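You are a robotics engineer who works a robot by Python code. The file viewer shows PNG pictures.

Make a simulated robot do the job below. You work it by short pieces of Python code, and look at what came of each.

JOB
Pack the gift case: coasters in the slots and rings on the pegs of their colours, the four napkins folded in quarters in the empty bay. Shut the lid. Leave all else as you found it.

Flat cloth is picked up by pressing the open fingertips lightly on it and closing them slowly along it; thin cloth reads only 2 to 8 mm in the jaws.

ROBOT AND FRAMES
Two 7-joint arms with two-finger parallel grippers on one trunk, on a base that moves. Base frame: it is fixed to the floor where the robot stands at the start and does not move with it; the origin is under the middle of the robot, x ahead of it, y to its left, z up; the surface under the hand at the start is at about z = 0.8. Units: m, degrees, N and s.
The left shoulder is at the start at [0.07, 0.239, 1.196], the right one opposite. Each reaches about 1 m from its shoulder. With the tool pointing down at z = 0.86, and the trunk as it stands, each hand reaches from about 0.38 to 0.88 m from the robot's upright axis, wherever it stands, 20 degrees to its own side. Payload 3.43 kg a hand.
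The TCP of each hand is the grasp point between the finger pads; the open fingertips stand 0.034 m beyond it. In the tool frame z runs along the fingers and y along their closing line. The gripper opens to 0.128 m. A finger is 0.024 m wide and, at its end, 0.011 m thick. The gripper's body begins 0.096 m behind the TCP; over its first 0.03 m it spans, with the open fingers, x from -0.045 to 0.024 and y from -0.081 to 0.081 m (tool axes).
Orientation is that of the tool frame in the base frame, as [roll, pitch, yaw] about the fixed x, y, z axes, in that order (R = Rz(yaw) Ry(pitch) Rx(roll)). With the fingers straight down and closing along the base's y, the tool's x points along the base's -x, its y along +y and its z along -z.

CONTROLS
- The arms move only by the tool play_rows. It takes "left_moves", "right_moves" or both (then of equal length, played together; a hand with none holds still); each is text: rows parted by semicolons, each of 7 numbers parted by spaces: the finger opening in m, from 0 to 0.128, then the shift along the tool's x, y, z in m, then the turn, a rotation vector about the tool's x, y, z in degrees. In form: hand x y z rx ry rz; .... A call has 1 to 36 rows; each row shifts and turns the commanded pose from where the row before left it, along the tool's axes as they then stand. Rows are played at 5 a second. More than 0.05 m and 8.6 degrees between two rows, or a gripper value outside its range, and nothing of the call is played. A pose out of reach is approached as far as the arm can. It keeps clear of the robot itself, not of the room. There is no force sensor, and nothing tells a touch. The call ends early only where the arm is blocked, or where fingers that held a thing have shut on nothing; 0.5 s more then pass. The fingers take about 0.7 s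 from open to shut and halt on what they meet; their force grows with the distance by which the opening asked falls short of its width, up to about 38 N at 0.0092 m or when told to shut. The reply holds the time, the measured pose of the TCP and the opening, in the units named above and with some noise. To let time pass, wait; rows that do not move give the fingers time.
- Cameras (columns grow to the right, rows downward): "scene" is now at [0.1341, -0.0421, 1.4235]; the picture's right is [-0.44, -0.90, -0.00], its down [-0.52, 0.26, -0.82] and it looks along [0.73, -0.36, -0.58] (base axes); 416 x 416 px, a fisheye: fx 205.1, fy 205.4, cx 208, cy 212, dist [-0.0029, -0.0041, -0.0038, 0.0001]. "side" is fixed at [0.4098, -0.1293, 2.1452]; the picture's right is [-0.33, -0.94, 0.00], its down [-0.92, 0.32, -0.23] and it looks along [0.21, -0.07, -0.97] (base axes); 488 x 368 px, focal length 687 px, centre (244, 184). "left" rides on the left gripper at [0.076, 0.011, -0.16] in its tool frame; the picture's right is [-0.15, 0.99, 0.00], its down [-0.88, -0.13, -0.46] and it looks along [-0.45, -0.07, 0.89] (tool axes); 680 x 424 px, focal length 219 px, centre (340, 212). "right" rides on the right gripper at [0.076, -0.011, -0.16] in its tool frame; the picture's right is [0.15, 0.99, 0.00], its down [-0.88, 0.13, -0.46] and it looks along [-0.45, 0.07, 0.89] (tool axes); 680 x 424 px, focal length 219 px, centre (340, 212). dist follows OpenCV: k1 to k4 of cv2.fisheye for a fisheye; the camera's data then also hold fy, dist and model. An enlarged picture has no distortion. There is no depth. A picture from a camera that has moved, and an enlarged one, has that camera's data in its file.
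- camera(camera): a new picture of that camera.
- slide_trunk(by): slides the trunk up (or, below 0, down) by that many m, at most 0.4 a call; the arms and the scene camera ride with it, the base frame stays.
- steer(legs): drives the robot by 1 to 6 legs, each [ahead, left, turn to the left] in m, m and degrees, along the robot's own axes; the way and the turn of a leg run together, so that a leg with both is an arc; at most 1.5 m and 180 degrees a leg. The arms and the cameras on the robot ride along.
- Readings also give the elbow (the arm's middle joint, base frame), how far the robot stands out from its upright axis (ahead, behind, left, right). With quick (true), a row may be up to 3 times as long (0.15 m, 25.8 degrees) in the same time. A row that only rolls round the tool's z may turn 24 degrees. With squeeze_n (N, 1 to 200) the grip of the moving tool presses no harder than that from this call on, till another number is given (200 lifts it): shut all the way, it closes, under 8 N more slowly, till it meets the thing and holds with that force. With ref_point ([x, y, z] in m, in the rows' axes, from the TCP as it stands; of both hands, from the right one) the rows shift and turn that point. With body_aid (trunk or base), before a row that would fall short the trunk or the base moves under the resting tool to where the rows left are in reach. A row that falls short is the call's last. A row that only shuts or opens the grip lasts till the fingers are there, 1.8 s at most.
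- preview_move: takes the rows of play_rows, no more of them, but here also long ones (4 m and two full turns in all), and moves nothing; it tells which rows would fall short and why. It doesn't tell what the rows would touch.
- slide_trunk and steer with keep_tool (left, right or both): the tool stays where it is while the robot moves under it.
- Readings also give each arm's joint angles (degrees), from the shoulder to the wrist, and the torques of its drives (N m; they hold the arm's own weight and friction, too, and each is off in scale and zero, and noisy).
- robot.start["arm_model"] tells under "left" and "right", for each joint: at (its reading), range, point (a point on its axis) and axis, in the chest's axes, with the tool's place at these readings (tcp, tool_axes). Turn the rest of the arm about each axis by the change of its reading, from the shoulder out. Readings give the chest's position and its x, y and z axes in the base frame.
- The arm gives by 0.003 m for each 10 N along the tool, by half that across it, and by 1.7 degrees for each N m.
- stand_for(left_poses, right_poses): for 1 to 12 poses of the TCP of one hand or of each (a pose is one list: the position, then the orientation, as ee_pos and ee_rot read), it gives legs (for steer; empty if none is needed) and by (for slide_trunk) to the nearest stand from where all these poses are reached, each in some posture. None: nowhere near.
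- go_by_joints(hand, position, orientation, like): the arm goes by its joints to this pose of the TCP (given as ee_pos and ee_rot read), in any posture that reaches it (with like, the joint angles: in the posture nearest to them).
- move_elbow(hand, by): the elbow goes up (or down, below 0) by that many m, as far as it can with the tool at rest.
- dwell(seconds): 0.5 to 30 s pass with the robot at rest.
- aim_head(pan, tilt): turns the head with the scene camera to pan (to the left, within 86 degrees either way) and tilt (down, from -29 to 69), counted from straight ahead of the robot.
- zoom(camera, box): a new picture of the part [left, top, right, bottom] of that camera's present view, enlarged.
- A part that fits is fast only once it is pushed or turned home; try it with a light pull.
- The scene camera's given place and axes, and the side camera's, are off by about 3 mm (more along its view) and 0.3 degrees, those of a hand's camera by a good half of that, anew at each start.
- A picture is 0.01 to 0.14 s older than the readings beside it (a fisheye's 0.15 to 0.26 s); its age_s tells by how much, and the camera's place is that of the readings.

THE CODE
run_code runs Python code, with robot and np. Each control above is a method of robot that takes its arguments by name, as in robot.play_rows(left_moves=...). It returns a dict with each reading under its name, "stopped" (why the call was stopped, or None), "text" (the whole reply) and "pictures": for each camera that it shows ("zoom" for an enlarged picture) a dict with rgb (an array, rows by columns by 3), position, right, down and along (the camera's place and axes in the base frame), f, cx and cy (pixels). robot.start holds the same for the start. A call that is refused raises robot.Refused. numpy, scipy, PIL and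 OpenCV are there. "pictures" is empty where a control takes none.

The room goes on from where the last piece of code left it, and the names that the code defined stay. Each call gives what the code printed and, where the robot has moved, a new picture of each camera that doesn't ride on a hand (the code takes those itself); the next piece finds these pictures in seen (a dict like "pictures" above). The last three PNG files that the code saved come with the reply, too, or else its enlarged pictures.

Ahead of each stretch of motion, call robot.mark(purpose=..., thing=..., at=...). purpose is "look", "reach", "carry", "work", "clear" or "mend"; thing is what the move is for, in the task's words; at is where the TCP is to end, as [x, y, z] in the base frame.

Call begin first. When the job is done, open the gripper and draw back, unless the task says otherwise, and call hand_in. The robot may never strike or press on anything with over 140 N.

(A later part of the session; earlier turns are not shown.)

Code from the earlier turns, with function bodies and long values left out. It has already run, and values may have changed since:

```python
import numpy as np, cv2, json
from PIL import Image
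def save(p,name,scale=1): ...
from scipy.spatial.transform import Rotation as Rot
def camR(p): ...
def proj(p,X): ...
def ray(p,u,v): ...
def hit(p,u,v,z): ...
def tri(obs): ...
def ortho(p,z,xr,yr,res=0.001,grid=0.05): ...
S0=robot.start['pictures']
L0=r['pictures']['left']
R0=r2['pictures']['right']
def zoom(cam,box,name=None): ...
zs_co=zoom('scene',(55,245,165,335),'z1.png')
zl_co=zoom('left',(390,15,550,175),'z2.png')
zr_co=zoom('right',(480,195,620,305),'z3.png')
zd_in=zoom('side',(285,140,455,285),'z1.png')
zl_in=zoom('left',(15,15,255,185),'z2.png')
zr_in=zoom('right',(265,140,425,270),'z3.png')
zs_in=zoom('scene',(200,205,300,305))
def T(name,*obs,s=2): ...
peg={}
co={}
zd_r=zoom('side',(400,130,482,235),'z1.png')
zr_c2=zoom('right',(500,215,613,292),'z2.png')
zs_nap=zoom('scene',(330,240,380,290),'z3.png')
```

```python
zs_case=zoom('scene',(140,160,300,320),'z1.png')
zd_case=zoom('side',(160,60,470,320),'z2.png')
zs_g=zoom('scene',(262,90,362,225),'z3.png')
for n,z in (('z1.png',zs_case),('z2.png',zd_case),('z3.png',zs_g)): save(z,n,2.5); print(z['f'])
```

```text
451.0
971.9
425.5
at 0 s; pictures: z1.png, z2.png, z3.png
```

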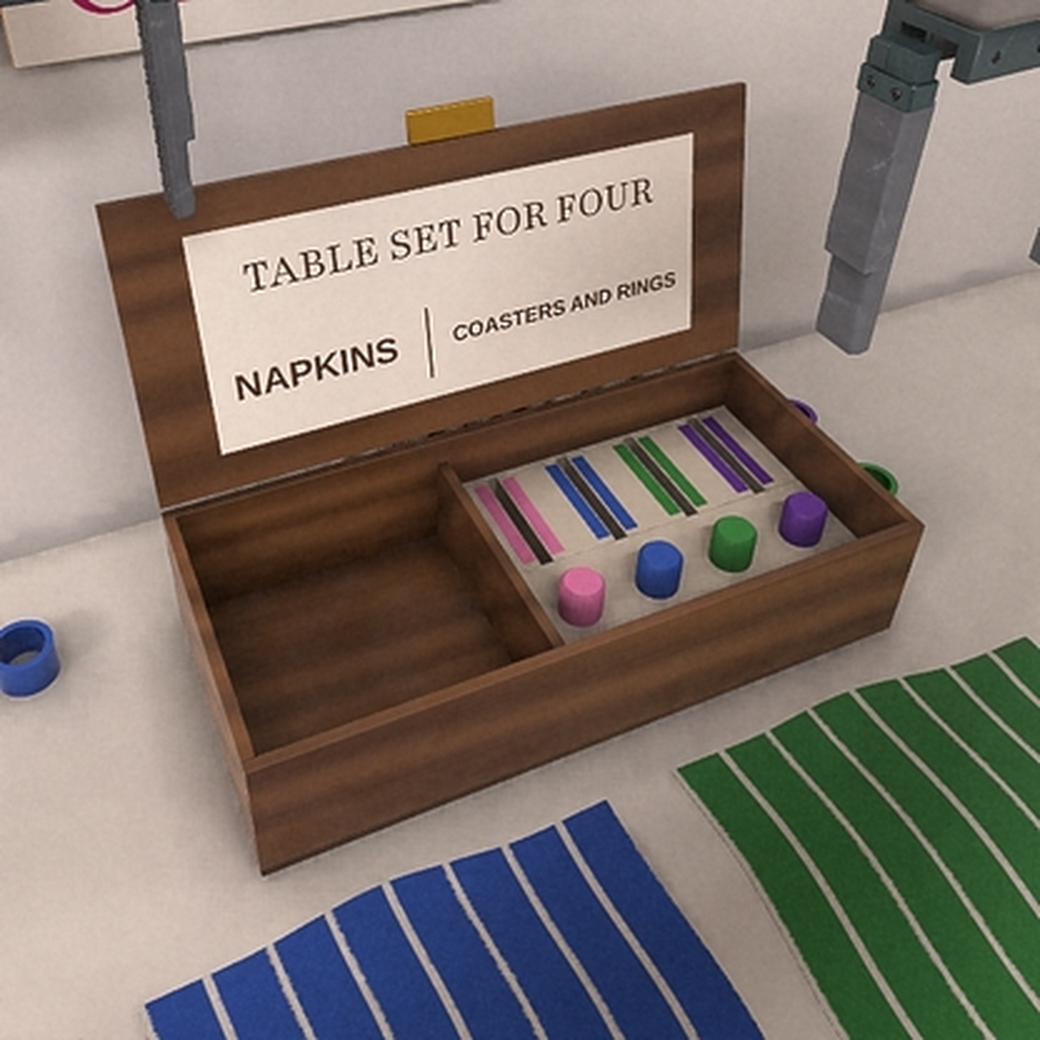

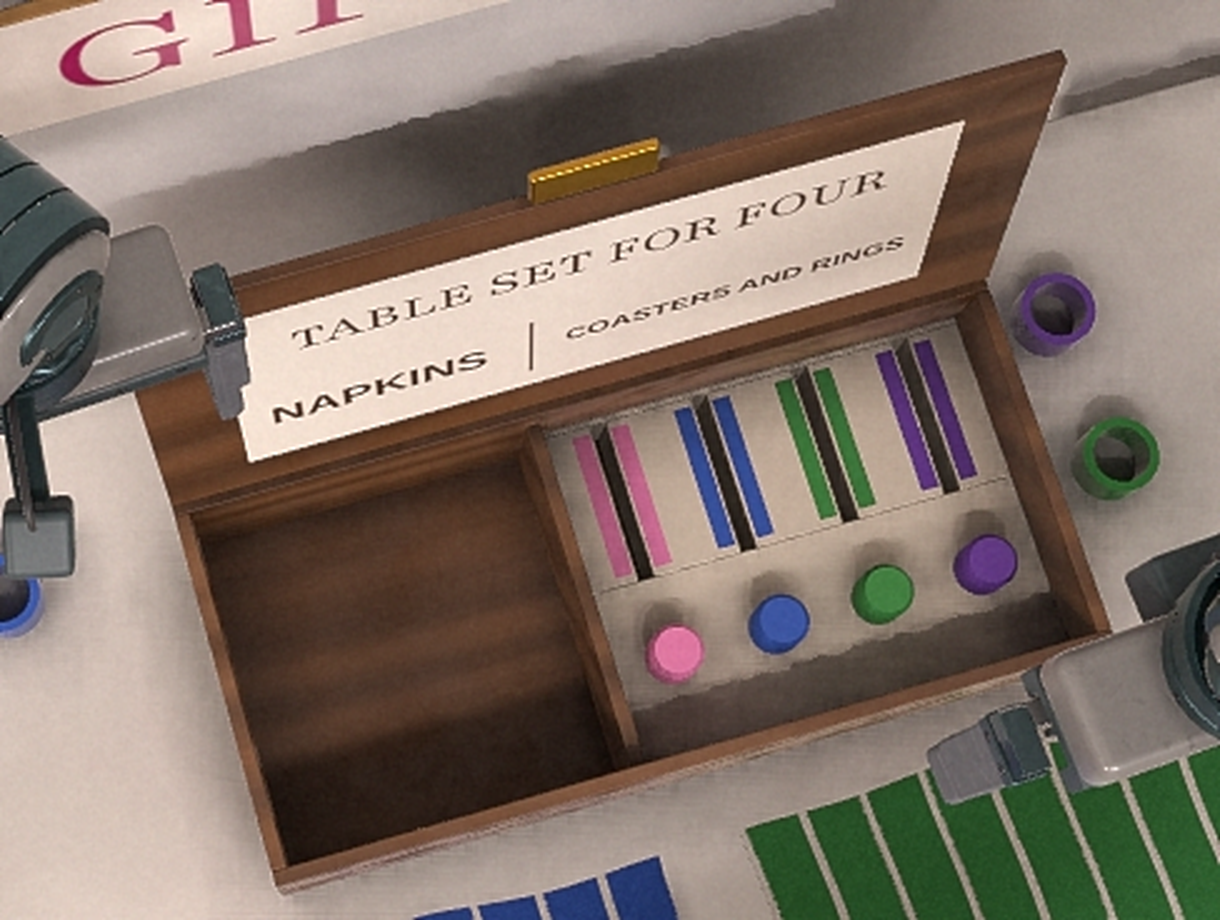

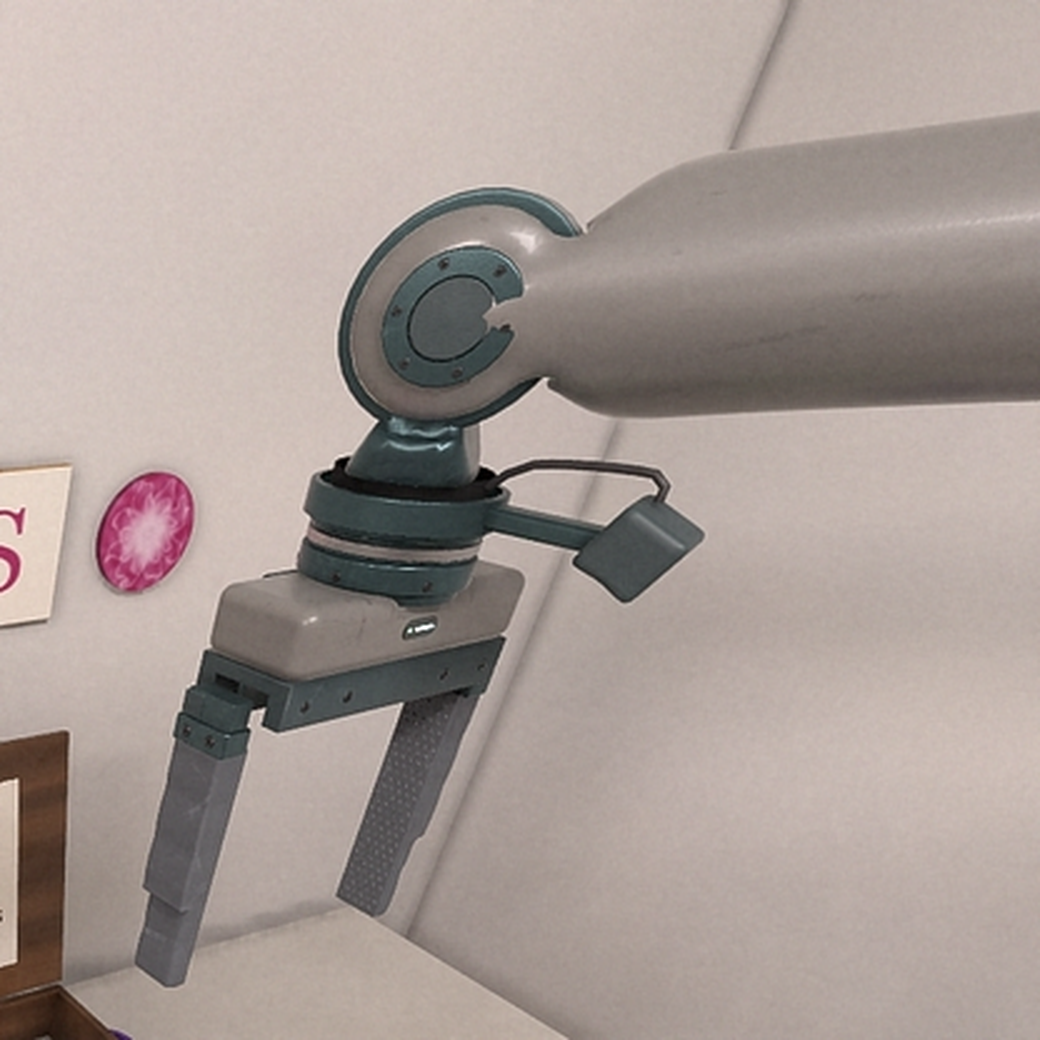

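```python
from scipy.optimize import least_squares
CAMOF={}
def tag(p,c): p['cam']=c; return p
for p in (zs_co,zs_in,zs_nap,zs_case,zs_g): tag(p,'scene')
for p in (zd_in,zd_r,zd_case): tag(p,'side')
for p in (zl_co,zl_in,L0): tag(p,'left')
for p in (zr_co,zr_in,zr_c2,R0): tag(p,'right')
def O(p,u,v,s): return (p,u/s,v/s)
sc=lambda u,v:O(zs_case,u,v,2.5); dc=lambda u,v:O(zd_case,u,v,2.5)
di=lambda u,v:O(zd_in,u,v,2); li=lambda u,v:O(zl_in,u,v,2); ri=lambda u,v:O(zr_in,u,v,2)
PTS={
'peg_pink':[di(305,524),li(890,322),ri(931,412),sc(582,581)],
'peg_blue':[di(456,483),li(728,342),ri(766,381),sc(660,554)],
'peg_green':[di(606,440),li(568,357),ri(595,348),sc(734,529)],
'peg_purple':[di(756,398),li(409,376),ri(421,316),sc(805,504)],
'slot_pink':[di(260,425),li(987,463),ri(885,492),sc(547,563)],
'slot_blue':[di(410,384),li(842,478),ri(731,463)],
'slot_green':[di(555,341),li(697,494),ri(574,434),sc(691,514)],
'slot_purple':[di(699,300),li(555,509),ri(413,404),sc(759,491)],
'st_pu_far':[di(666,81),li(630,729),ri(343,597)],
'st_pi_far':[di(155,224),li(1100,685),ri(866,686)],
'st_pi_near':[di(218,424),li(1031,474),ri(922,511)],
'st_pu_near':[di(736,274),li(523,528),ri(367,409)],
'box_fr_top':[li(97,166),ri(296,124),sc(924,526)],
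'box_fl_top':[sc(245,773),dc(279,882),O(L0,461,20,1.5)],
'box_fl_bot':[sc(264,876),dc(281,896)],
'box_bl_top':[sc(163,514),dc(177,516)],
'box_br_top':[sc(736,354),dc(989,290),li(484,786)],
'div_back':[di(100,204),li(1128,710),ri(928,750),sc(445,464)],
'lid_tr':[sc(746,85),dc(1066,60)],
'lid_tl':[sc(96,206),O(L0,477,352,1.5)],
'lab_tr':[sc(693,133),dc(965,121),O(L0,17,360,1.5)],
'lab_br':[sc(690,328),dc(917,275),li(521,827),ri(349,776)],
'lab_bl':[sc(222,455),dc(250,463),O(L0,447,244,1.5)],
'tab_l':[sc(406,112),dc(530,184)],
'tab_r':[sc(493,98),dc(660,148)],
'g_nap_fl':[sc(678,769),dc(747,830),li(878,42),ri(924,71)],
'b_nap_fr':[sc(607,801),dc(658,858),li(1003,27),ri(1061,98)],
'co_green':[(zs_co,255,183),(zl_co,272,150),O(zr_c2,598,268,2)],
'co_pink':[(zs_co,158,215),(zl_co,435,132),O(zr_c2,1001,343,2)],
'co_blue':[(zs_co,261,116),(zl_co,248,319),O(zr_c2,308,618,2)],
'co_purple':[(zs_co,172,143),(zl_co,400,302),O(zr_c2,708,681,2)],
'board_nr':[(zs_co,306,213),(zl_co,186,76),(zr_co,273,68)],
'board_nl':[(zs_co,108,288),(zl_co,506,40),(zr_co,556,126)],
'ring_blue':[(zs_co,348,94),(zl_co,87,329)],
'ring_purple':[O(zd_r,652,121,2),ri(140,525)],
}
def adj(p,c):
    q=dict(p); R=Rot.from_rotvec(c[3:]).as_matrix()
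    q['position']=np.asarray(p['position'])+c[:3]
    for k in ('right','down','along'): q[k]=R@np.asarray(p[k])
    return q
cams=['scene','side','left','right']; names=list(PTS)
sig={'scene':(0.003,0.3),'side':(0.004,0.3),'left':(0.0017,0.2),'right':(0.0017,0.2)}
def resid(x):
    C={c:x[6*i:6*i+6] for i,c in enumerate(cams)}; out=[]
    for c in cams: out+=list(C[c][:3]/sig[c][0])+list(C[c][3:]/np.radians(sig[c][1]))
    for i,n in enumerate(names):
        X=x[24+3*i:27+3*i]
        for p,u,v in PTS[n]: out+=list((proj(adj(p,C[p['cam']]),X)-[u,v])/0.7)
    return np.array(out)
x0=np.concatenate([np.zeros(24)]+[tri(PTS[n])[0] for n in names])
sol=least_squares(resid,x0,loss='soft_l1',x_scale=0.001)
CC={c:sol.x[6*i:6*i+6] for i,c in enumerate(cams)}
for c in cams: print(c,np.round(CC[c][:3]*1000,1),np.round(np.degrees(CC[c][3:]),2))
W={n:sol.x[24+3*i:27+3*i] for i,n in enumerate(names)}
for n in names: print(n,np.round(W[n],4),[round(float(np.linalg.norm(proj(adj(p,CC[p['cam']]),W[n])-[u,v])),1) for p,u,v in PTS[n]])
```

```text
scene [0.3 0.1 1.4] [-0.1   0.01 -0.23]
side [-2.9 -1.5  0.9] [ 0.06 -0.25  0.02]
left [ 0.2 -0.3 -0.1] [-0.09  0.06 -0.01]
right [ 0.1  0.5 -0.5] [-0.    0.09  0.12]
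peg_pink [ 0.529  -0.3477  0.8787] [1.7, 0.5, 0.8, 0.7]
peg_blue [ 0.5259 -0.4051  0.8793] [0.5, 0.7, 0.8, 0.4]
peg_green [ 0.5222 -0.4629  0.8795] [0.9, 0.3, 0.4, 0.6]
peg_purple [ 0.5191 -0.5205  0.8802] [0.1, 0.2, 0.3, 0.3]
slot_pink [ 0.5735 -0.3494  0.8524] [0.5, 0.2, 0.3, 0.3]
slot_blue [ 0.5701 -0.4076  0.852 ] [1.0, 0.3, 0.5]
slot_green [ 0.567  -0.4656  0.8525] [0.4, 0.1, 0.1, 0.4]
slot_purple [ 0.5638 -0.5235  0.8524] [0.3, 0.0, 0.3, 0.1]
st_pu_far [ 0.6475 -0.5437  0.8539] [0.2, 0.0, 0.2]
st_pi_far [ 0.6589 -0.3384  0.8542] [0.1, 0.9, 0.6]
st_pi_near [ 0.5794 -0.3343  0.8525] [0.7, 0.5, 0.1]
st_pu_near [ 0.5682 -0.54    0.8526] [0.4, 0.1, 0.3]
box_fr_top [ 0.4567 -0.5589  0.8991] [0.6, 0.7, 0.3]
box_fl_top [ 0.4827 -0.1098  0.8992] [0.5, 1.2, 0.4]
box_fl_bot [ 0.4811 -0.1093  0.8024] [0.7, 0.7]
box_bl_top [ 0.6778 -0.1213  0.9061] [0.1, 0.1]
box_br_top [ 0.6551 -0.569   0.8986] [1.1, 1.3, 0.2]
div_back [ 0.6671 -0.3172  0.8797] [1.0, 0.2, 2.0, 1.3]
lid_tr [ 0.7031 -0.5736  1.1038] [0.4, 0.2]
lid_tl [ 0.7328 -0.1241  1.1036] [0.1, 0.1]
lab_tr [ 0.698  -0.5282  1.0779] [0.5, 0.1, 0.2]
lab_br [ 0.6671 -0.5261  0.9322] [0.4, 0.1, 0.3, 0.4]
lab_bl [ 0.6863 -0.166   0.9322] [0.1, 0.4, 0.5]
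tab_l [ 0.72   -0.3169  1.1285] [0.1, 0.1]
tab_r [ 0.7174 -0.3773  1.1269] [0.1, 0.0]
g_nap_fl [ 0.4321 -0.3594  0.7992] [1.4, 1.4, 1.1, 0.2]
b_nap_fr [ 0.4342 -0.3096  0.8008] [0.5, 0.7, 2.3, 0.8]
co_green [0.5835 0.1183 0.8375] [1.3, 0.3, 0.3]
co_pink [0.5895 0.2282 0.8372] [0.6, 0.2, 0.1]
co_blue [0.6951 0.107  0.8372] [0.7, 0.2, 0.3]
co_purple [0.7    0.2228 0.837 ] [0.5, 0.3, 0.1]
board_nr [0.5284 0.0678 0.8052] [1.6, 1.1, 1.1]
board_nl [0.5407 0.2842 0.809 ] [0.5, 0.7, 0.7]
ring_blue [ 0.6852 -0.0176  0.8289] [0.5, 0.2]
ring_purple [ 0.6456 -0.6294  0.824 ] [0.0, 0.0]
at 0 s; pictures: none, as the robot has not moved
```

```python
from scipy.ndimage import map_coordinates, gaussian_filter
def A(p): return adj(p,CC[p['cam']])
def circ(c,r,n=(0,0,1),N=72):
    n=np.asarray(n,float); n/=np.linalg.norm(n); a=np.cross(n,[1,0,0] if abs(n[0])<0.9 else [0,1,0]); a/=np.linalg.norm(a); b=np.cross(n,a)
    t=np.linspace(0,2*np.pi,N,endpoint=False)
    return np.asarray(c)+r*(np.outer(np.cos(t),a)+np.outer(np.sin(t),b))
def overlay(p,curves,name,s=2,col=(255,255,0),crop=None,closed=True):
    im=np.array(Image.fromarray(p['rgb']).resize((int(p['rgb'].shape[1]*s),int(p['rgb'].shape[0]*s)),Image.LANCZOS))
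    for c in curves:
        uv=proj(p,np.atleast_2d(c))*s-0.5
        uv=uv[np.isfinite(uv).all(1)]
        if len(uv)==1: cv2.drawMarker(im,tuple(int(round(a)) for a in uv[0]),col,cv2.MARKER_CROSS,10,1)
        elif len(uv): cv2.polylines(im,[np.round(np.clip(uv,-1e4,1e4)*16).astype(np.int32)],closed,col,1,cv2.LINE_AA,4)
    if crop: im=im[int(crop[1]*s):int(crop[3]*s),int(crop[0]*s):int(crop[2]*s)]
    Image.fromarray(im).save(name)
cs=[]
for k in ('green','pink','blue','purple'):
    cs+= [circ(W['co_'+k],0.042),circ(W['co_'+k]-[0,0,0.007],0.042)]
overlay(A(zr_c2),cs,'z1.png'); overlay(A(zl_co),cs,'z2.png'); overlay(A(zs_co),cs,'z3.png',3)
```

```text
at 0 s; pictures: z1.png, z2.png, z3.png
```

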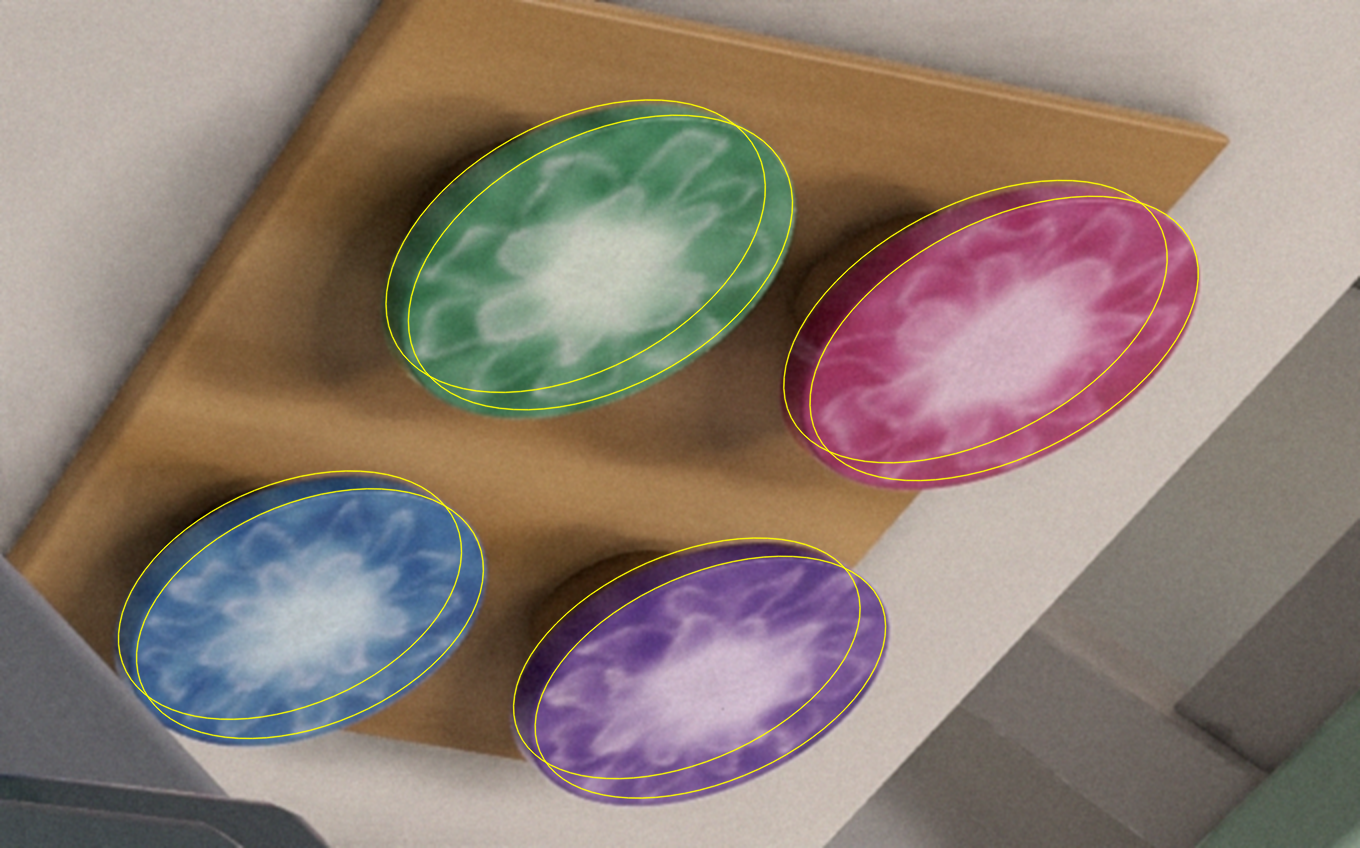

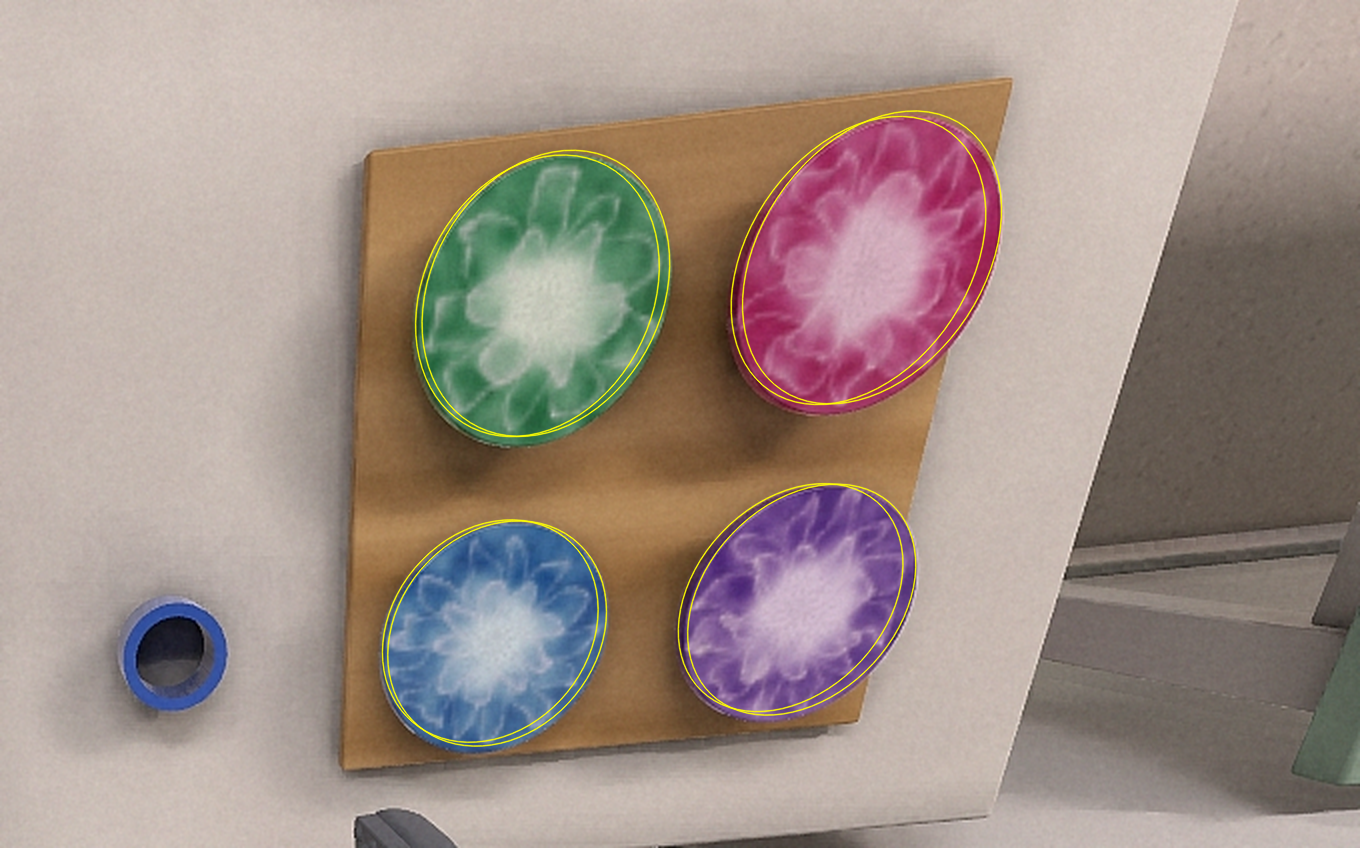

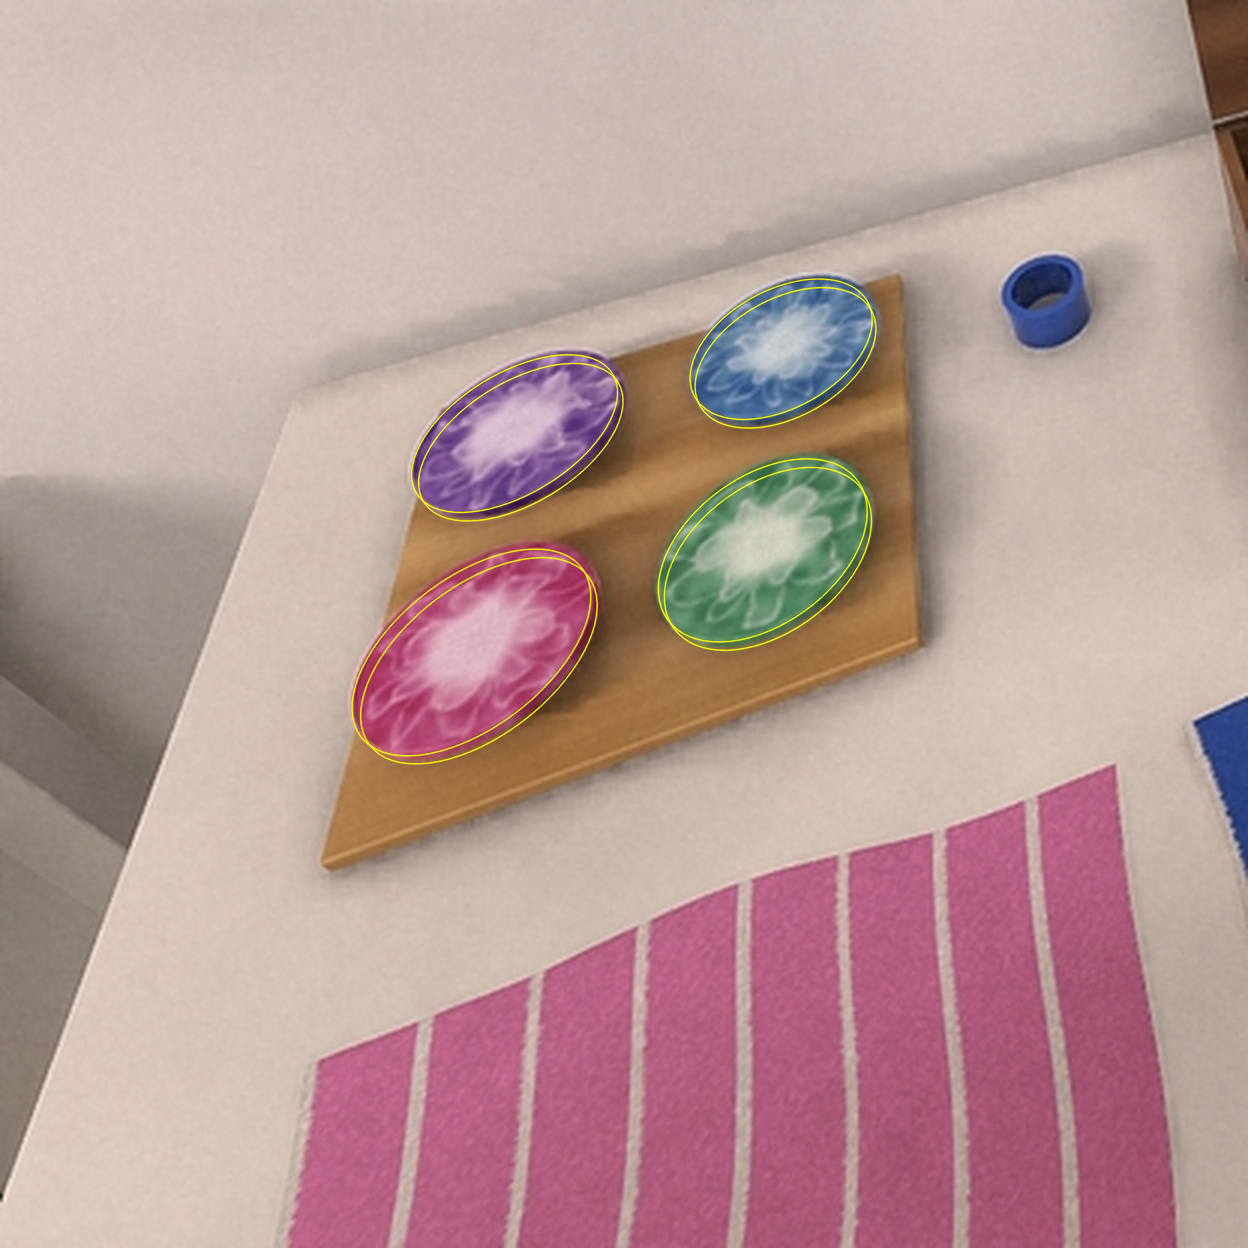

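```python
from scipy.spatial.transform import Slerp
AM=robot.start['arm_model']
def rv(a,deg): 
    a=np.asarray(a,float); return Rot.from_rotvec(a/np.linalg.norm(a)*np.radians(deg)).as_matrix()
def RX(d): return rv([1,0,0],d)
def RY(d): return rv([0,1,0],d)
def RZ(d): return rv([0,0,1],d)
DOWN=np.diag([-1.,1,-1])
def eul2R(e): return Rot.from_euler('xyz',e,degrees=True).as_matrix()
def R2eul(R): return Rot.from_matrix(R).as_euler('xyz',degrees=True)
def orth(R):
    u,_,vt=np.linalg.svd(R); return u@vt
def fk(h,q):
    m=AM[h]; R=np.eye(3); t=np.zeros(3); pts=[]; axs=[]
    for i in range(7):
        a=np.array(m['axis'][i]); a/=np.linalg.norm(a); p=np.array(m['point'][i])
        pts.append(R@p+t); axs.append(R@a)
        Ri=Rot.from_rotvec(a*np.radians(q[i]-m['at'][i])).as_matrix()
        t=R@(p-Ri@p)+t; R=R@Ri
    return R@np.array(m['tcp'])+t, R@orth(np.array(m['tool_axes']).T), np.array(pts), np.array(axs)
CH0=np.array([0.0065,-0.002,1.194])
def ik(h,p,R,q0,base=(0,0,0),dz=0,it=60):
    Rb=RZ(base[2]); pc=Rb.T@(np.asarray(p)-[base[0],base[1],dz])-CH0; Rc=Rb.T@R
    rng=np.array(AM[h]['range']); q=np.array(q0,float)
    for _ in range(it):
        t,Rt,pts,axs=fk(h,q)
        e=np.concatenate([pc-t,0.3*Rot.from_matrix(Rc@Rt.T).as_rotvec()])
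        if np.linalg.norm(e)<2e-4: break
        J=np.vstack([np.cross(axs,t-pts).T,0.3*axs.T])
        mrg=np.minimum(q-rng[:,0],rng[:,1]-q); w=np.clip(mrg/25,0.05,1)
        Jw=J*w; dq=w*(Jw.T@np.linalg.solve(Jw@Jw.T+1e-4*np.eye(6),e))
        dq=np.degrees(dq); dq*=min(1,10/np.abs(dq).max())
        q=np.clip(q+dq,rng[:,0],rng[:,1])
    return q,np.linalg.norm(e),Rb@(pts[3]+CH0)+[base[0],base[1],dz]
def sim(h,poses,q0,base=(0,0,0),dz=0,verbose=True):
    q=np.array(q0,float); t,Rt,_,_=fk(h,q); Rb=RZ(base[2]); p0=Rb@(t+CH0)+[base[0],base[1],dz]; R0_=Rb@Rt
    for p,R in poses:
        sl=Slerp([0,1],Rot.from_matrix([R0_,R])); em=0
        for s in np.linspace(0,1,11)[1:]:
            q,e,el=ik(h,p0+(np.asarray(p)-p0)*s,sl(s).as_matrix(),q,base,dz); em=max(em,e)
        if verbose: print(h,np.round(p,3),'q',np.round(q).astype(int),'err %.4f'%em,'elbow',np.round(el,2))
        p0=np.asarray(p,float); R0_=R
    return q
CY=-3.33; ex=RZ(CY)@[1,0,0]; ey=RZ(CY)@[0,1,0]; ez=np.array([0,0,1.])
COA={k:W['co_'+k]+[0.0015,0,0] for k in ('pink','blue','green','purple')}
SLOT={k:W['slot_'+k]+0.045*ex for k in COA}
qL=robot.start['left_joint angles']; qR=robot.start['right_joint angles']
for base in ((0,0,0),(-0.03,-0.15,0)):
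  print(base)
  for yaw in (-90,90):
    RL=RZ(yaw)@DOWN
    print('yaw',yaw,'tool x',np.round(RL[:,0],2))
    sim('left',[(COA['purple']+[0,0,0.1],RL),(COA['purple']+[0,0,0.025],RL),(COA['green']+[0,0,0.025],RL),([0.5,-0.17,1.05],RX(-50)@RL)],qL,base)
  RR=RZ(CY)@DOWN
  sim('right',[([0.5,-0.23,1.05],RX(40)@DOWN),(SLOT['pink']+[0,0,0.05],RR),(SLOT['purple']+[0,0,0.05],RR)],qR,base)
```

```text
(0, 0, 0)
yaw -90 tool x [-0.  1.  0.]
left [0.702 0.223 0.937] q [ 116   27 -137  103  -90   49 -172] err 0.1647 elbow [0.43 0.41 1.35]
left [0.702 0.223 0.862] q [ 113   21 -147  101  -94   35 -172] err 0.1593 elbow [0.46 0.38 1.33]
left [0.585 0.118 0.863] q [ 116   12 -146  111  -88   36 -172] err 0.1315 elbow [0.46 0.31 1.36]
left [ 0.5  -0.17  1.05] q [ 100   18 -102  113  -90   29 -172] err 0.0713 elbow [0.48 0.34 1.26]
yaw 90 tool x [-0. -1.  0.]
left [0.702 0.223 0.937] q [ 100   31 -112   80  -78   76  -44] err 0.0000 elbow [0.45 0.44 1.25]
left [0.702 0.223 0.862] q [  94   30 -113   78  -82   70  -44] err 0.0000 elbow [0.46 0.43 1.21]
left [0.585 0.118 0.863] q [  97   27 -115  102  -89   67  -16] err 0.0000 elbow [0.47 0.41 1.23]
left [ 0.5  -0.17  1.05] q [ 93  19 -93 112 -92  37   6] err 0.0000 elbow [0.49 0.35 1.22]
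right [ 0.5  -0.23  1.05] q [-45 122  35 119 144 -43  23] err 0.0000 elbow [ 0.26 -0.59  1.35]
right [ 0.618 -0.352  0.902] q [-60 143  28  97 116 -49  40] err 0.0000 elbow [ 0.39 -0.48  1.35]
right [ 0.609 -0.526  0.902] q [-55 136  12  85 130 -48  10] err 0.0002 elbow [ 0.34 -0.53  1.35]
(-0.03, -0.15, 0)
yaw -90 tool x [-0.  1.  0.]
left [0.702 0.223 0.937] q [ 120   35 -147  102  -97   39 -172] err 0.2143 elbow [0.37 0.32 1.35]
left [0.702 0.223 0.862] q [ 113   33 -147   99 -103   33 -172] err 0.2126 elbow [0.39 0.31 1.31]
left [0.585 0.118 0.863] q [ 116   29 -147  113 -100   39 -172] err 0.1925 elbow [0.4  0.28 1.34]
left [ 0.5  -0.17  1.05] q [ 126   24 -140  116 -163  -16  -99] err 0.1068 elbow [0.38 0.25 1.41]
yaw 90 tool x [-0. -1.  0.]
left [0.702 0.223 0.937] q [  98   40 -111   68  -78   79  -64] err 0.0000 elbow [0.39 0.34 1.23]
left [0.702 0.223 0.862] q [  92   38 -112   66  -80   72  -64] err 0.0000 elbow [0.4  0.33 1.19]
left [0.585 0.118 0.863] q [  96   42 -115   99  -88   69  -35] err 0.0000 elbow [0.38 0.36 1.22]
left [ 0.5  -0.17  1.05] q [ 94  39 -94 116 -73  39 -20] err 0.0000 elbow [0.4  0.33 1.21]
right [ 0.5  -0.23  1.05] q [-56 140  48 118 140 -31  40] err 0.0000 elbow [ 0.34 -0.64  1.37]
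right [ 0.618 -0.352  0.902] q [-66 147  47  95 109 -56  57] err 0.0591 elbow [ 0.39 -0.6   1.33]
right [ 0.609 -0.526  0.902] q [-61 143  28  91 119 -50  33] err 0.0456 elbow [ 0.36 -0.64  1.34]
at 0 s; pictures: none, as the robot has not moved
```

```python
CMD={h:[np.array(robot.start[h+'_ee_pos']),eul2R(robot.start[h+'_ee_rot']),0.128] for h in ('left','right')}
def torows(start,poses):
    p,R=start[0],start[1]; out=[]
    for (p2,R2,o) in poses:
        d=R.T@(np.asarray(p2)-p); w=np.degrees(Rot.from_matrix(R.T@R2).as_rotvec())
        out.append('%.4f %.5f %.5f %.5f %.4f %.4f %.4f'%(o,*d,*w)); p,R=np.asarray(p2,float),R2
    return '; '.join(out)
RR=RZ(CY)@DOWN
pv=robot.preview_move(right_moves=torows(CMD['right'],[([0.52,-0.23,1.05],RX(40)@DOWN,0.03),(SLOT['pink']+[0,0,0.15],RR,0.03),(SLOT['pink']+[0,0,0.045],RR,0.03),(SLOT['purple']+[0,0,0.045],RR,0.03),([0.646,-0.63,0.84],RZ(90)@DOWN,0.05)]))
print(pv['text'])
pv=robot.preview_move(left_moves=torows(CMD['left'],[(COA['purple']+[0,0,0.025],RZ(90)@DOWN,0.1),([0.52,-0.15,1.05],RX(-50)@RZ(90)@DOWN,0.1),(W['peg_pink']+[0,0,0.03],RZ(90)@DOWN,0.1)]))
print(pv['text'])
rng_=np.random.default_rng(0); sols=[]
for i in range(60):
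    r_=np.array(AM['right']['range']); q0=rng_.uniform(r_[:,0]*0.8,r_[:,1]*0.8)
    q,e,el=ik('right',SLOT['pink']+[0,0,0.15],RR,q0,it=150)
    if e<1e-3: sols.append((q,el))
for q,el in sorted(sols,key=lambda a:(a[0][5]>0,a[0][0])): print(np.round(q).astype(int),np.round(el,2))
```

```text
right hand would fall short: row 5 (row 5: joint 1, 5 at its end (1 is at the shoulder); short by 0.027 m and 19.0 degrees; another posture of the arm reaches the last pose; with body_aid the robot looks for a place from which the rows are in reach)
left hand would fall short: row 3 (row 3: joint 2 at its end (1 is at the shoulder); short by 0.034 m and 7.0 degrees; no clear posture reaches the last pose from here; it does with the base 0.0 m ahead and -0.1 to the left; it does with the tool turned by [-15.0, 0.0, 0.0] degrees about the base axes; with body_aid the robot looks for a place from which the rows are in reach)
[-66 130  60  97 104 -78  45] [ 0.35 -0.55  1.3 ]
[-52 139  35  97 118 -62  39] [ 0.35 -0.5   1.38]
[-52 140  34  97 119 -61  38] [ 0.35 -0.5   1.39]
[-50 141  32  97 121 -60  37] [ 0.35 -0.49  1.39]
[-47 146  23  97 128 -54  32] [ 0.36 -0.47  1.42]
[-47 147  22  97 130 -53  31] [ 0.36 -0.46  1.43]
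[  68   47  -50   97   78 -115   46] [ 0.37 -0.54  1.1 ]
[  70   48  -52   97   79 -114   46] [ 0.37 -0.54  1.11]
[  70   48  -52   97   79 -114   46] [ 0.37 -0.54  1.11]
[  70   48  -52   97   79 -114   46] [ 0.37 -0.54  1.11]
[  71   48  -54   97   79 -113   46] [ 0.37 -0.54  1.11]
[  73   49  -57   97   81 -111   46] [ 0.37 -0.54  1.12]
[  73   49  -57   97   81 -111   46] [ 0.37 -0.54  1.12]
[  84   52  -75   97   88 -101   47] [ 0.36 -0.56  1.18]
[100  53 -98  97  96 -89  47] [ 0.35 -0.56  1.24]
[ 102   53 -101   97   97  -88   47] [ 0.35 -0.56  1.25]
[ 105   52 -106   97   99  -85   46] [ 0.35 -0.56  1.26]
[ 111   51 -116   97  103  -80   46] [ 0.35 -0.55  1.29]
[ 119  -22  128   97 -117  -63  -56] [ 0.44 -0.1   1.38]
[ 128   41 -144   97  117  -62   39] [ 0.35 -0.51  1.38]
[ 128   41 -144   97  118  -62   39] [ 0.35 -0.51  1.38]
[ 129  -12  147   97 -135  -49  -44] [ 0.42 -0.17  1.44]
[ 129   40 -147   97  119  -61   38] [ 0.35 -0.5   1.39]
[ 129   40 -147   97  119  -61   38] [ 0.35 -0.5   1.39]
[ 129  -12  147   97 -135  -49  -44] [ 0.42 -0.17  1.44]
[  78   51  -65   97  -96  106 -133] [ 0.36 -0.55  1.15]
[  89   53  -82   97  -90   97 -132] [ 0.36 -0.56  1.19]
[118 -23 126  97  65  65 123] [ 0.44 -0.1   1.37]
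[121 -20 132  97  60  60 126] [ 0.43 -0.11  1.39]
[ 129   40 -146   97  -61   61 -142] [ 0.35 -0.5   1.39]
[ 129   40 -147   97  -61   61 -142] [ 0.35 -0.5   1.39]
[129 -12 147  97  45  49 136] [ 0.42 -0.17  1.44]
[129 -12 147  97  45  49 136] [ 0.42 -0.17  1.44]
at 0 s; pictures: scene, side
```

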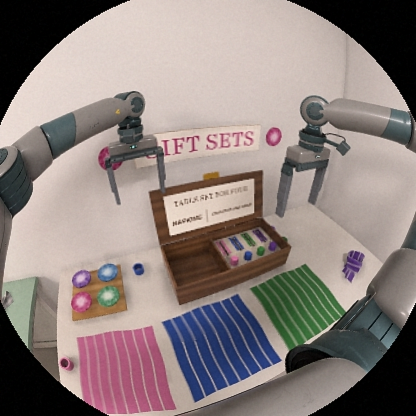

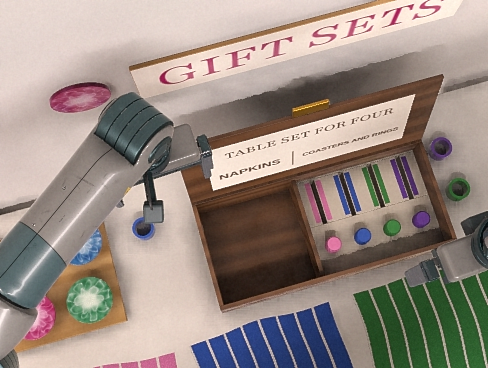

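```python
Ssc=tag(dict(S0['scene']),'scene'); Ssd=tag(dict(S0['side']),'side')
print('table back left',hit(A(zl_co),497,408,0.8),hit(A(zs_co),297/3,397/3,0.8))
print('table back right',hit(A(zs_g),352/2.5,905/2.5,0.8))
print('table left edge',hit(A(zl_co),619,0,0.8),'right edge',hit(A(zs_nap),800/2,415/2,0.8))
print('disc left',tri([(A(Ssc),110,158),(A(Ssd),80,97)]))
print('sign bl',tri([(A(zs_case),15/2.5,68/2.5),(A(Ssd),140,93)]))
print('front edge',hit(A(R0),850/1.5,15/1.5,0.8),hit(A(R0),1015/1.5,72/1.5,0.8))
z=zoom('scene',(45,345,90,385)); tag(z,'scene'); zs_pr=z; save(z,'z1.png',2)
z=zoom('right',(620,140,680,200)); tag(z,'right'); zr_pr=z; save(z,'z2.png',1.5)
z=zoom('scene',(85,120,165,215)); tag(z,'scene'); zs_lg=z; save(z,'z3.png',2.5)
```

```text
table back left [0.81402144 0.34749691 0.8       ] [0.80868816 0.34393489 0.8       ]
table back right [ 0.73256628 -1.05189994  0.8       ]
table left edge [0.52898991 0.3615143  0.8       ] right edge [ 0.14588153 -1.01716136  0.8       ]
disc left (array([ 0.81223589, -0.02087869,  1.22159362]), array([0.0004, 0.0004]))
sign bl (array([ 0.81460898, -0.10332996,  1.16138461]), array([0.0011, 0.0011]))
front edge [ 0.13948638 -0.08971202  0.8       ] [0.15932218 0.15330853 0.8       ]
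at 0 s; pictures: z1.png, z2.png, z3.png
```

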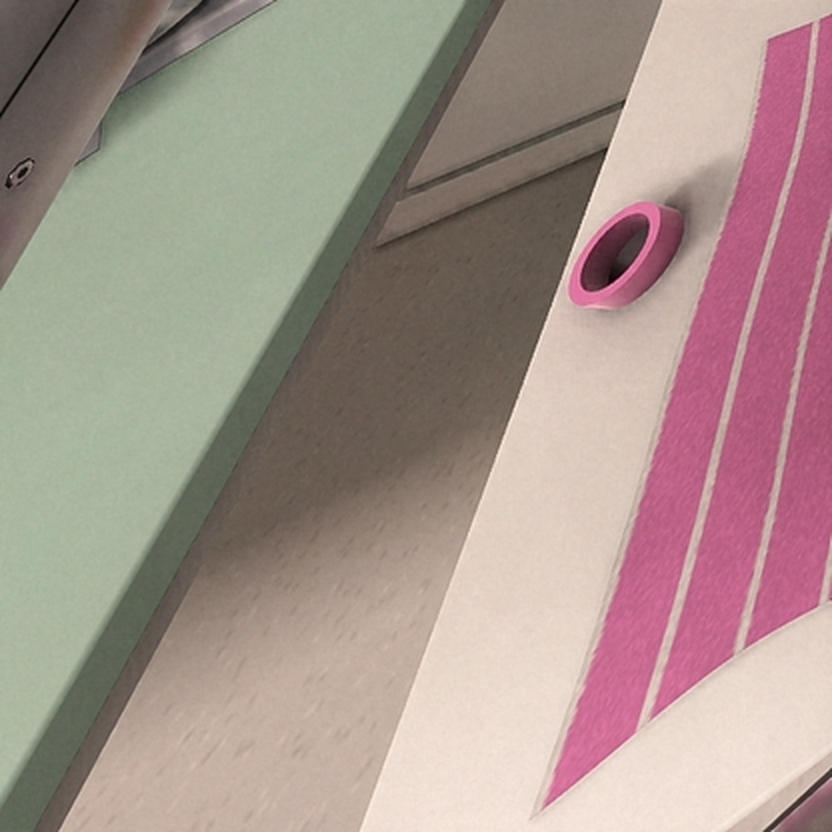

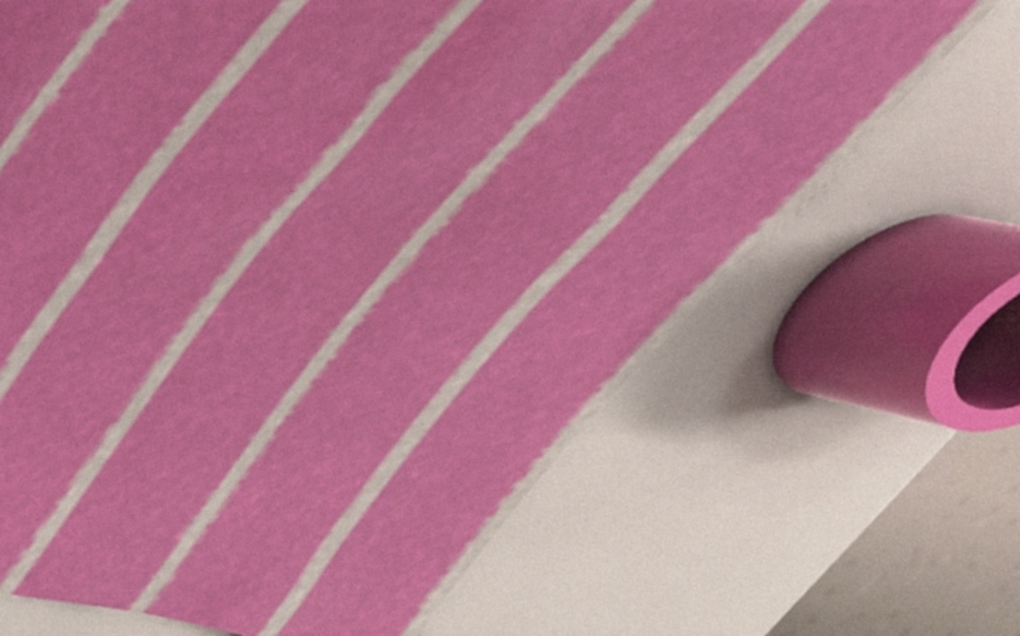

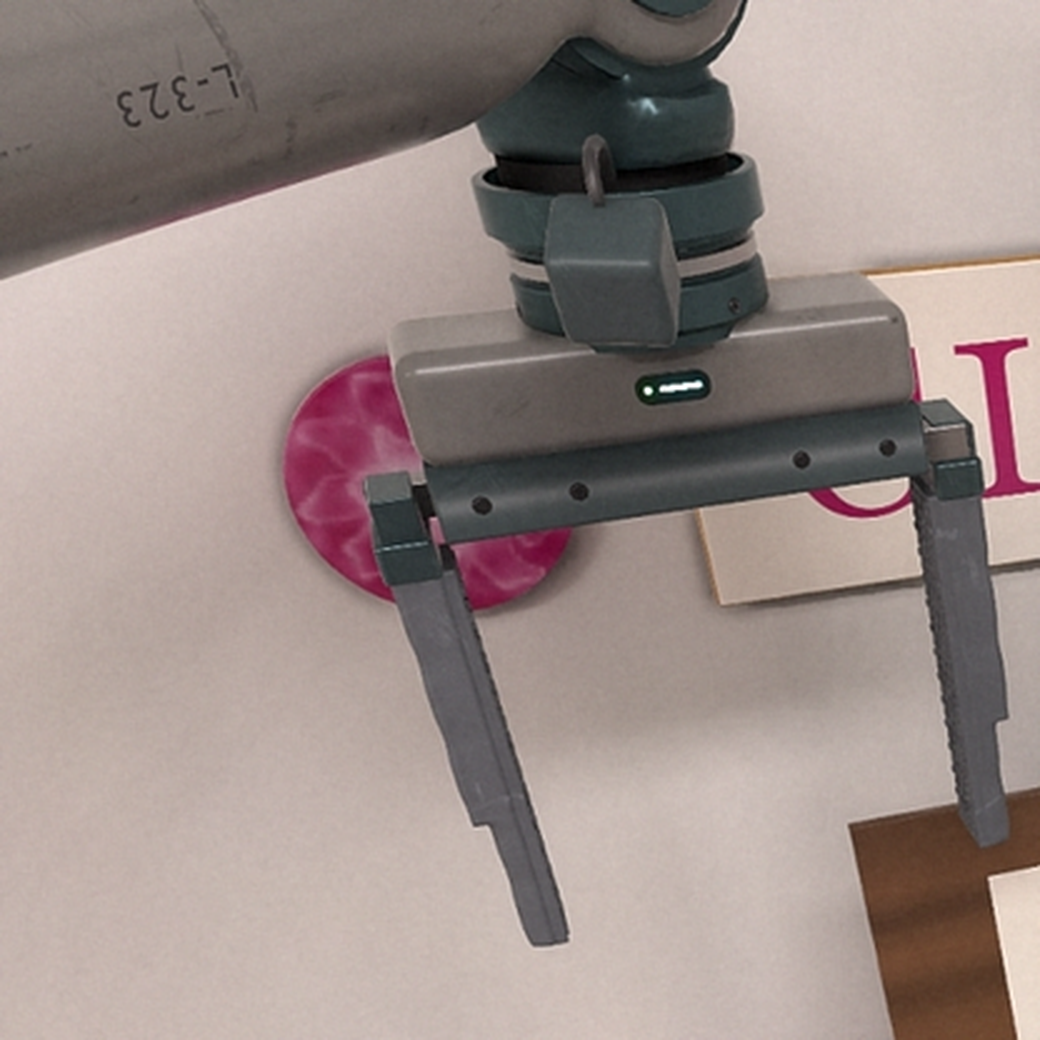

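```python
LAST={}
def readings(n=4):
    rs=[robot.camera(camera='side') for _ in range(n)]
    out={}
    for h in ('left','right'):
        out[h]=[np.mean([r[h+'_ee_pos'] for r in rs],0),Rot.from_euler('xyz',[r[h+'_ee_rot'] for r in rs],degrees=True).mean().as_matrix(),float(np.mean([r[h+'_opening'] for r in rs]))]
    return out,rs
def sync(hands=('left','right')):
    m,rs=readings()
    for h in hands: CMD[h][0]=m[h][0]; CMD[h][1]=m[h][1]
    return m
def ang(Ra,Rb): return np.degrees(np.linalg.norm(Rot.from_matrix(Ra.T@Rb).as_rotvec()))
def plan(segs,start=None,win=0.4):
    """segs: dicts with 'left'/'right': (p,R,o) (None keeps), v m/s, T s. -> {hand:[(p,R,o)]} at 5 Hz"""
    start=start or CMD
    hands=[h for h in ('left','right') if any(h in s for s in segs)]
    cur={h:[np.array(start[h][0],float),start[h][1],start[h][2]] for h in hands}
    K={h:[list(cur[h])] for h in hands}; ts=[0.]
    for s in segs:
        T=s.get('T',0.02)
        for h in hands:
            n=list(cur[h])
            if h in s:
                for i in range(3):
                    if i<len(s[h]) and s[h][i] is not None: n[i]=np.array(s[h][i],float) if i<2 else s[h][i]
            T=max(T,np.linalg.norm(n[0]-cur[h][0])/s.get('v',0.235),ang(cur[h][1],n[1])/s.get('w',41))
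            cur[h]=n; K[h].append(n)
        ts.append(ts[-1]+T)
    ts=np.array(ts); N=int(np.ceil((ts[-1]+win)/0.2-1e-6)); ts=ts*(N*0.2-win)/ts[-1]
    out={}
    for h in hands:
        P=np.array([k[0] for k in K[h]]); sl=Slerp(ts,Rot.from_matrix([k[1] for k in K[h]])); Os=[k[2] for k in K[h]]
        L=[]
        for i in range(1,N+1):
            tt=np.clip(i*0.2-np.linspace(0,win,21),0,ts[-1])
            p=np.array([np.interp(tt,ts,P[:,j]).mean() for j in range(3)])
            L.append((p,sl(tt).mean().as_matrix(),float(np.interp(min(max(i*0.2-win/2,0),ts[-1]) if i<N else ts[-1],ts,Os))))
        out[h]=L
    return out
def merge(a,b,da=0,db=0):
    out={}
    for t,d in ((a,da),(b,db)):
        for h,L in t.items(): out[h]=[tuple(CMD[h])]*d+list(L)
    n=max(len(L) for L in out.values())
    return {h:L+[L[-1]]*(n-len(L)) for h,L in out.items()}
def report(r,hands=('left','right')):
    LAST.update(r)
    for h in hands:
        p=np.array(r[h+'_ee_pos']); R=eul2R(r[h+'_ee_rot'])
        print(h,'pos',p,'err mm',np.round((p-CMD[h][0])*1000,1),'rot err %.1f'%ang(R,CMD[h][1]),'open',r[h+'_opening'],'q',np.round(r[h+'_joint angles']).astype(int),'elb',r[h+'_elbow'])
    print('t',r['t'],'stopped',r['stopped'])
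def play(tr,quiet=False,**kw):
    n=len(next(iter(tr.values()))); k=int(np.ceil(n/36)); cuts=[round(i*n/k) for i in range(k+1)]
    for a,b in zip(cuts[:-1],cuts[1:]):
        args={h+'_moves':torows(CMD[h],L[a:b]) for h,L in tr.items()}
        r=robot.play_rows(**args,**kw)
        for h,L in tr.items(): CMD[h]=[np.array(L[b-1][0]),L[b-1][1],L[b-1][2]]
        if r['stopped']:
            print(r['text']); report(r,list(tr)); raise RuntimeError('stopped: '+str(r['stopped']))
    if not quiet: report(r,list(tr))
    LAST.update(r); return r
def prev(tr):
    n=len(next(iter(tr.values()))); idx=sorted(set(list(np.linspace(0,n-1,min(n,36)).round().astype(int))))
    print(n,'rows;',robot.preview_move(**{h+'_moves':torows(CMD[h],[L[i] for i in idx]) for h,L in tr.items()})['text'])
def grip(left=None,right=None,n=1,**kw):
    tr={h:[(CMD[h][0],CMD[h][1],o)]*n for h,o in (('left',left),('right',right)) if o is not None}
    return play(tr,**kw)
def mark(purpose,thing,at): robot.mark(purpose=purpose,thing=thing,at=[round(float(a),3) for a in at])
def cam(c,name=None,s=1.5):
    p=robot.camera(camera=c)['pictures'][c]; tag(p,c)
    if name: save(p,name,s)
    return p
m,rs=readings(6)
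for r_ in rs: print(r_['left_ee_pos'],r_['left_ee_rot'],r_['right_ee_pos'],r_['left_opening'],r_['robot x, y, heading'],r_['t'])
```

```text
Traceback (most recent call last):
  File "code13", line 74, in <module>
    m,rs=readings(6)
         ~~~~~~~~^^^
  File "code13", line 7, in readings
    out[h]=[np.mean([r[h+'_ee_pos'] for r in rs],0),Rot.from_euler('xyz',[r[h+'_ee_rot'] for r in rs],degrees=True).mean().as_matrix(),float(np.mean([r[h+'_opening'] for r in rs]))]
                     ~^^^^^^^^^^^^^
KeyError: 'left_ee_pos'
at 0 s; pictures: none, as the robot has not moved
```

```python
r_=robot.camera(camera='left'); print({k:v for k,v in r_.items() if k!='pictures'})
for i in range(4):
    p=robot.camera(camera='left')['pictures']['left']; print(p['position'],p['along'],p['right'])
pv=robot.preview_move(left_moves='0.128 0 0 0 0 0 0'); print({k:v for k,v in pv.items() if k!='pictures'})
for h,p in (('left',L0),('right',R0)):
    R=CMD[h][1]; print(h,R.T@(p['position']-CMD[h][0]),R.T@p['right'],R.T@p['down'],R.T@p['along'])
```

```text
{'stopped': None, 'text': 'taken', 'taken': ''}
[ 0.6    -0.0779  1.3156] [ 0.4519 -0.0679 -0.8895] [1.488e-01 9.889e-01 1.000e-04]
[ 0.6    -0.0779  1.3156] [ 0.4519 -0.0679 -0.8895] [1.488e-01 9.889e-01 1.000e-04]
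[ 0.6    -0.0779  1.3156] [ 0.4519 -0.0679 -0.8895] [1.488e-01 9.889e-01 1.000e-04]
[ 0.6    -0.0779  1.3156] [ 0.4519 -0.0679 -0.8895] [1.488e-01 9.889e-01 1.000e-04]
{'stopped': None, 'text': 'every row is in reach', 'every row is in reach': ''}
left [ 0.07604146  0.01166681 -0.15993296] [-1.47073769e-01  9.89158199e-01  1.56692259e-04] [-0.88052602 -0.13086478 -0.45546389] [-0.45046466 -0.06711118  0.89028756]
right [ 0.0765 -0.0117 -0.1594] [ 0.1461  0.9893 -0.001 ] [-0.8808  0.1296 -0.4555] [-0.4504  0.0674  0.8903]
at 0 s; pictures: scene, side
```

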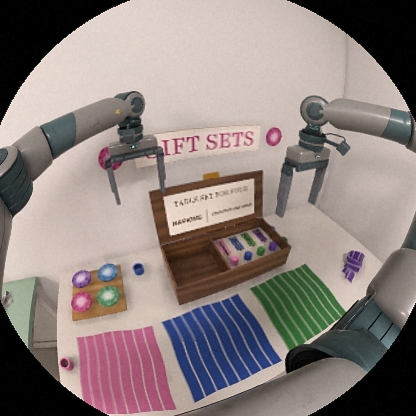

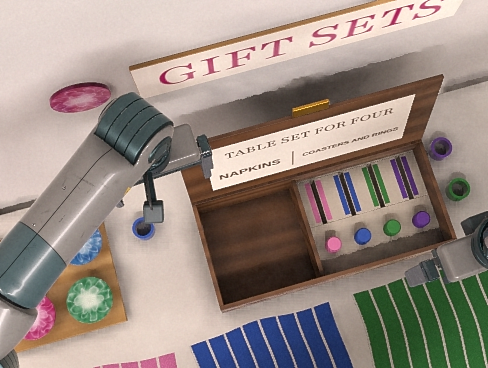

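```python
def sync(hands=('left','right')):
    for h in hands: CMD[h][0]=np.array(LAST[h+'_ee_pos']); CMD[h][1]=eul2R(LAST[h+'_ee_rot'])
LAST.update(robot.start)
RLp=RZ(90+CY)@DOWN; RR=RZ(CY)@DOWN
RLh=rv(ex,-50)@RLp; RRh=rv(ex,40)@RR
Hc=np.array([0.55,-0.17,1.0])
LH=Hc-0.025*RLh[:,2]; RH=Hc-0.0475*RRh[:,2]; RHpre=Hc-0.10*RRh[:,2]
def cgrasp(k): return np.array([COA[k][0],COA[k][1],0.859])
g=cgrasp('green')
tr=plan([dict(left=(g+[0,0,0.055],RLp,0.10)),dict(left=(g,RLp,0.10),v=0.09)])
prev(tr)
mark('reach','green coaster',g)
play(tr)
pL1=cam('left','l.png'); pL1['tool']=(np.array(LAST['left_ee_pos']),eul2R(LAST['left_ee_rot']))
overlay(pL1,[circ(COA[k],0.0425) for k in COA],'l.png',2)
```

```text
16 rows; every row is in reach
left pos [0.5834 0.1191 0.8596] err mm [-1.6  0.8  0.6] rot err 0.1 open 0.0989 q [  98   27 -117  103  -88   66  -19] elb [0.464, 0.407, 1.236]
t 4.6 stopped None
at 5 s; pictures: scene, side, l.png
```

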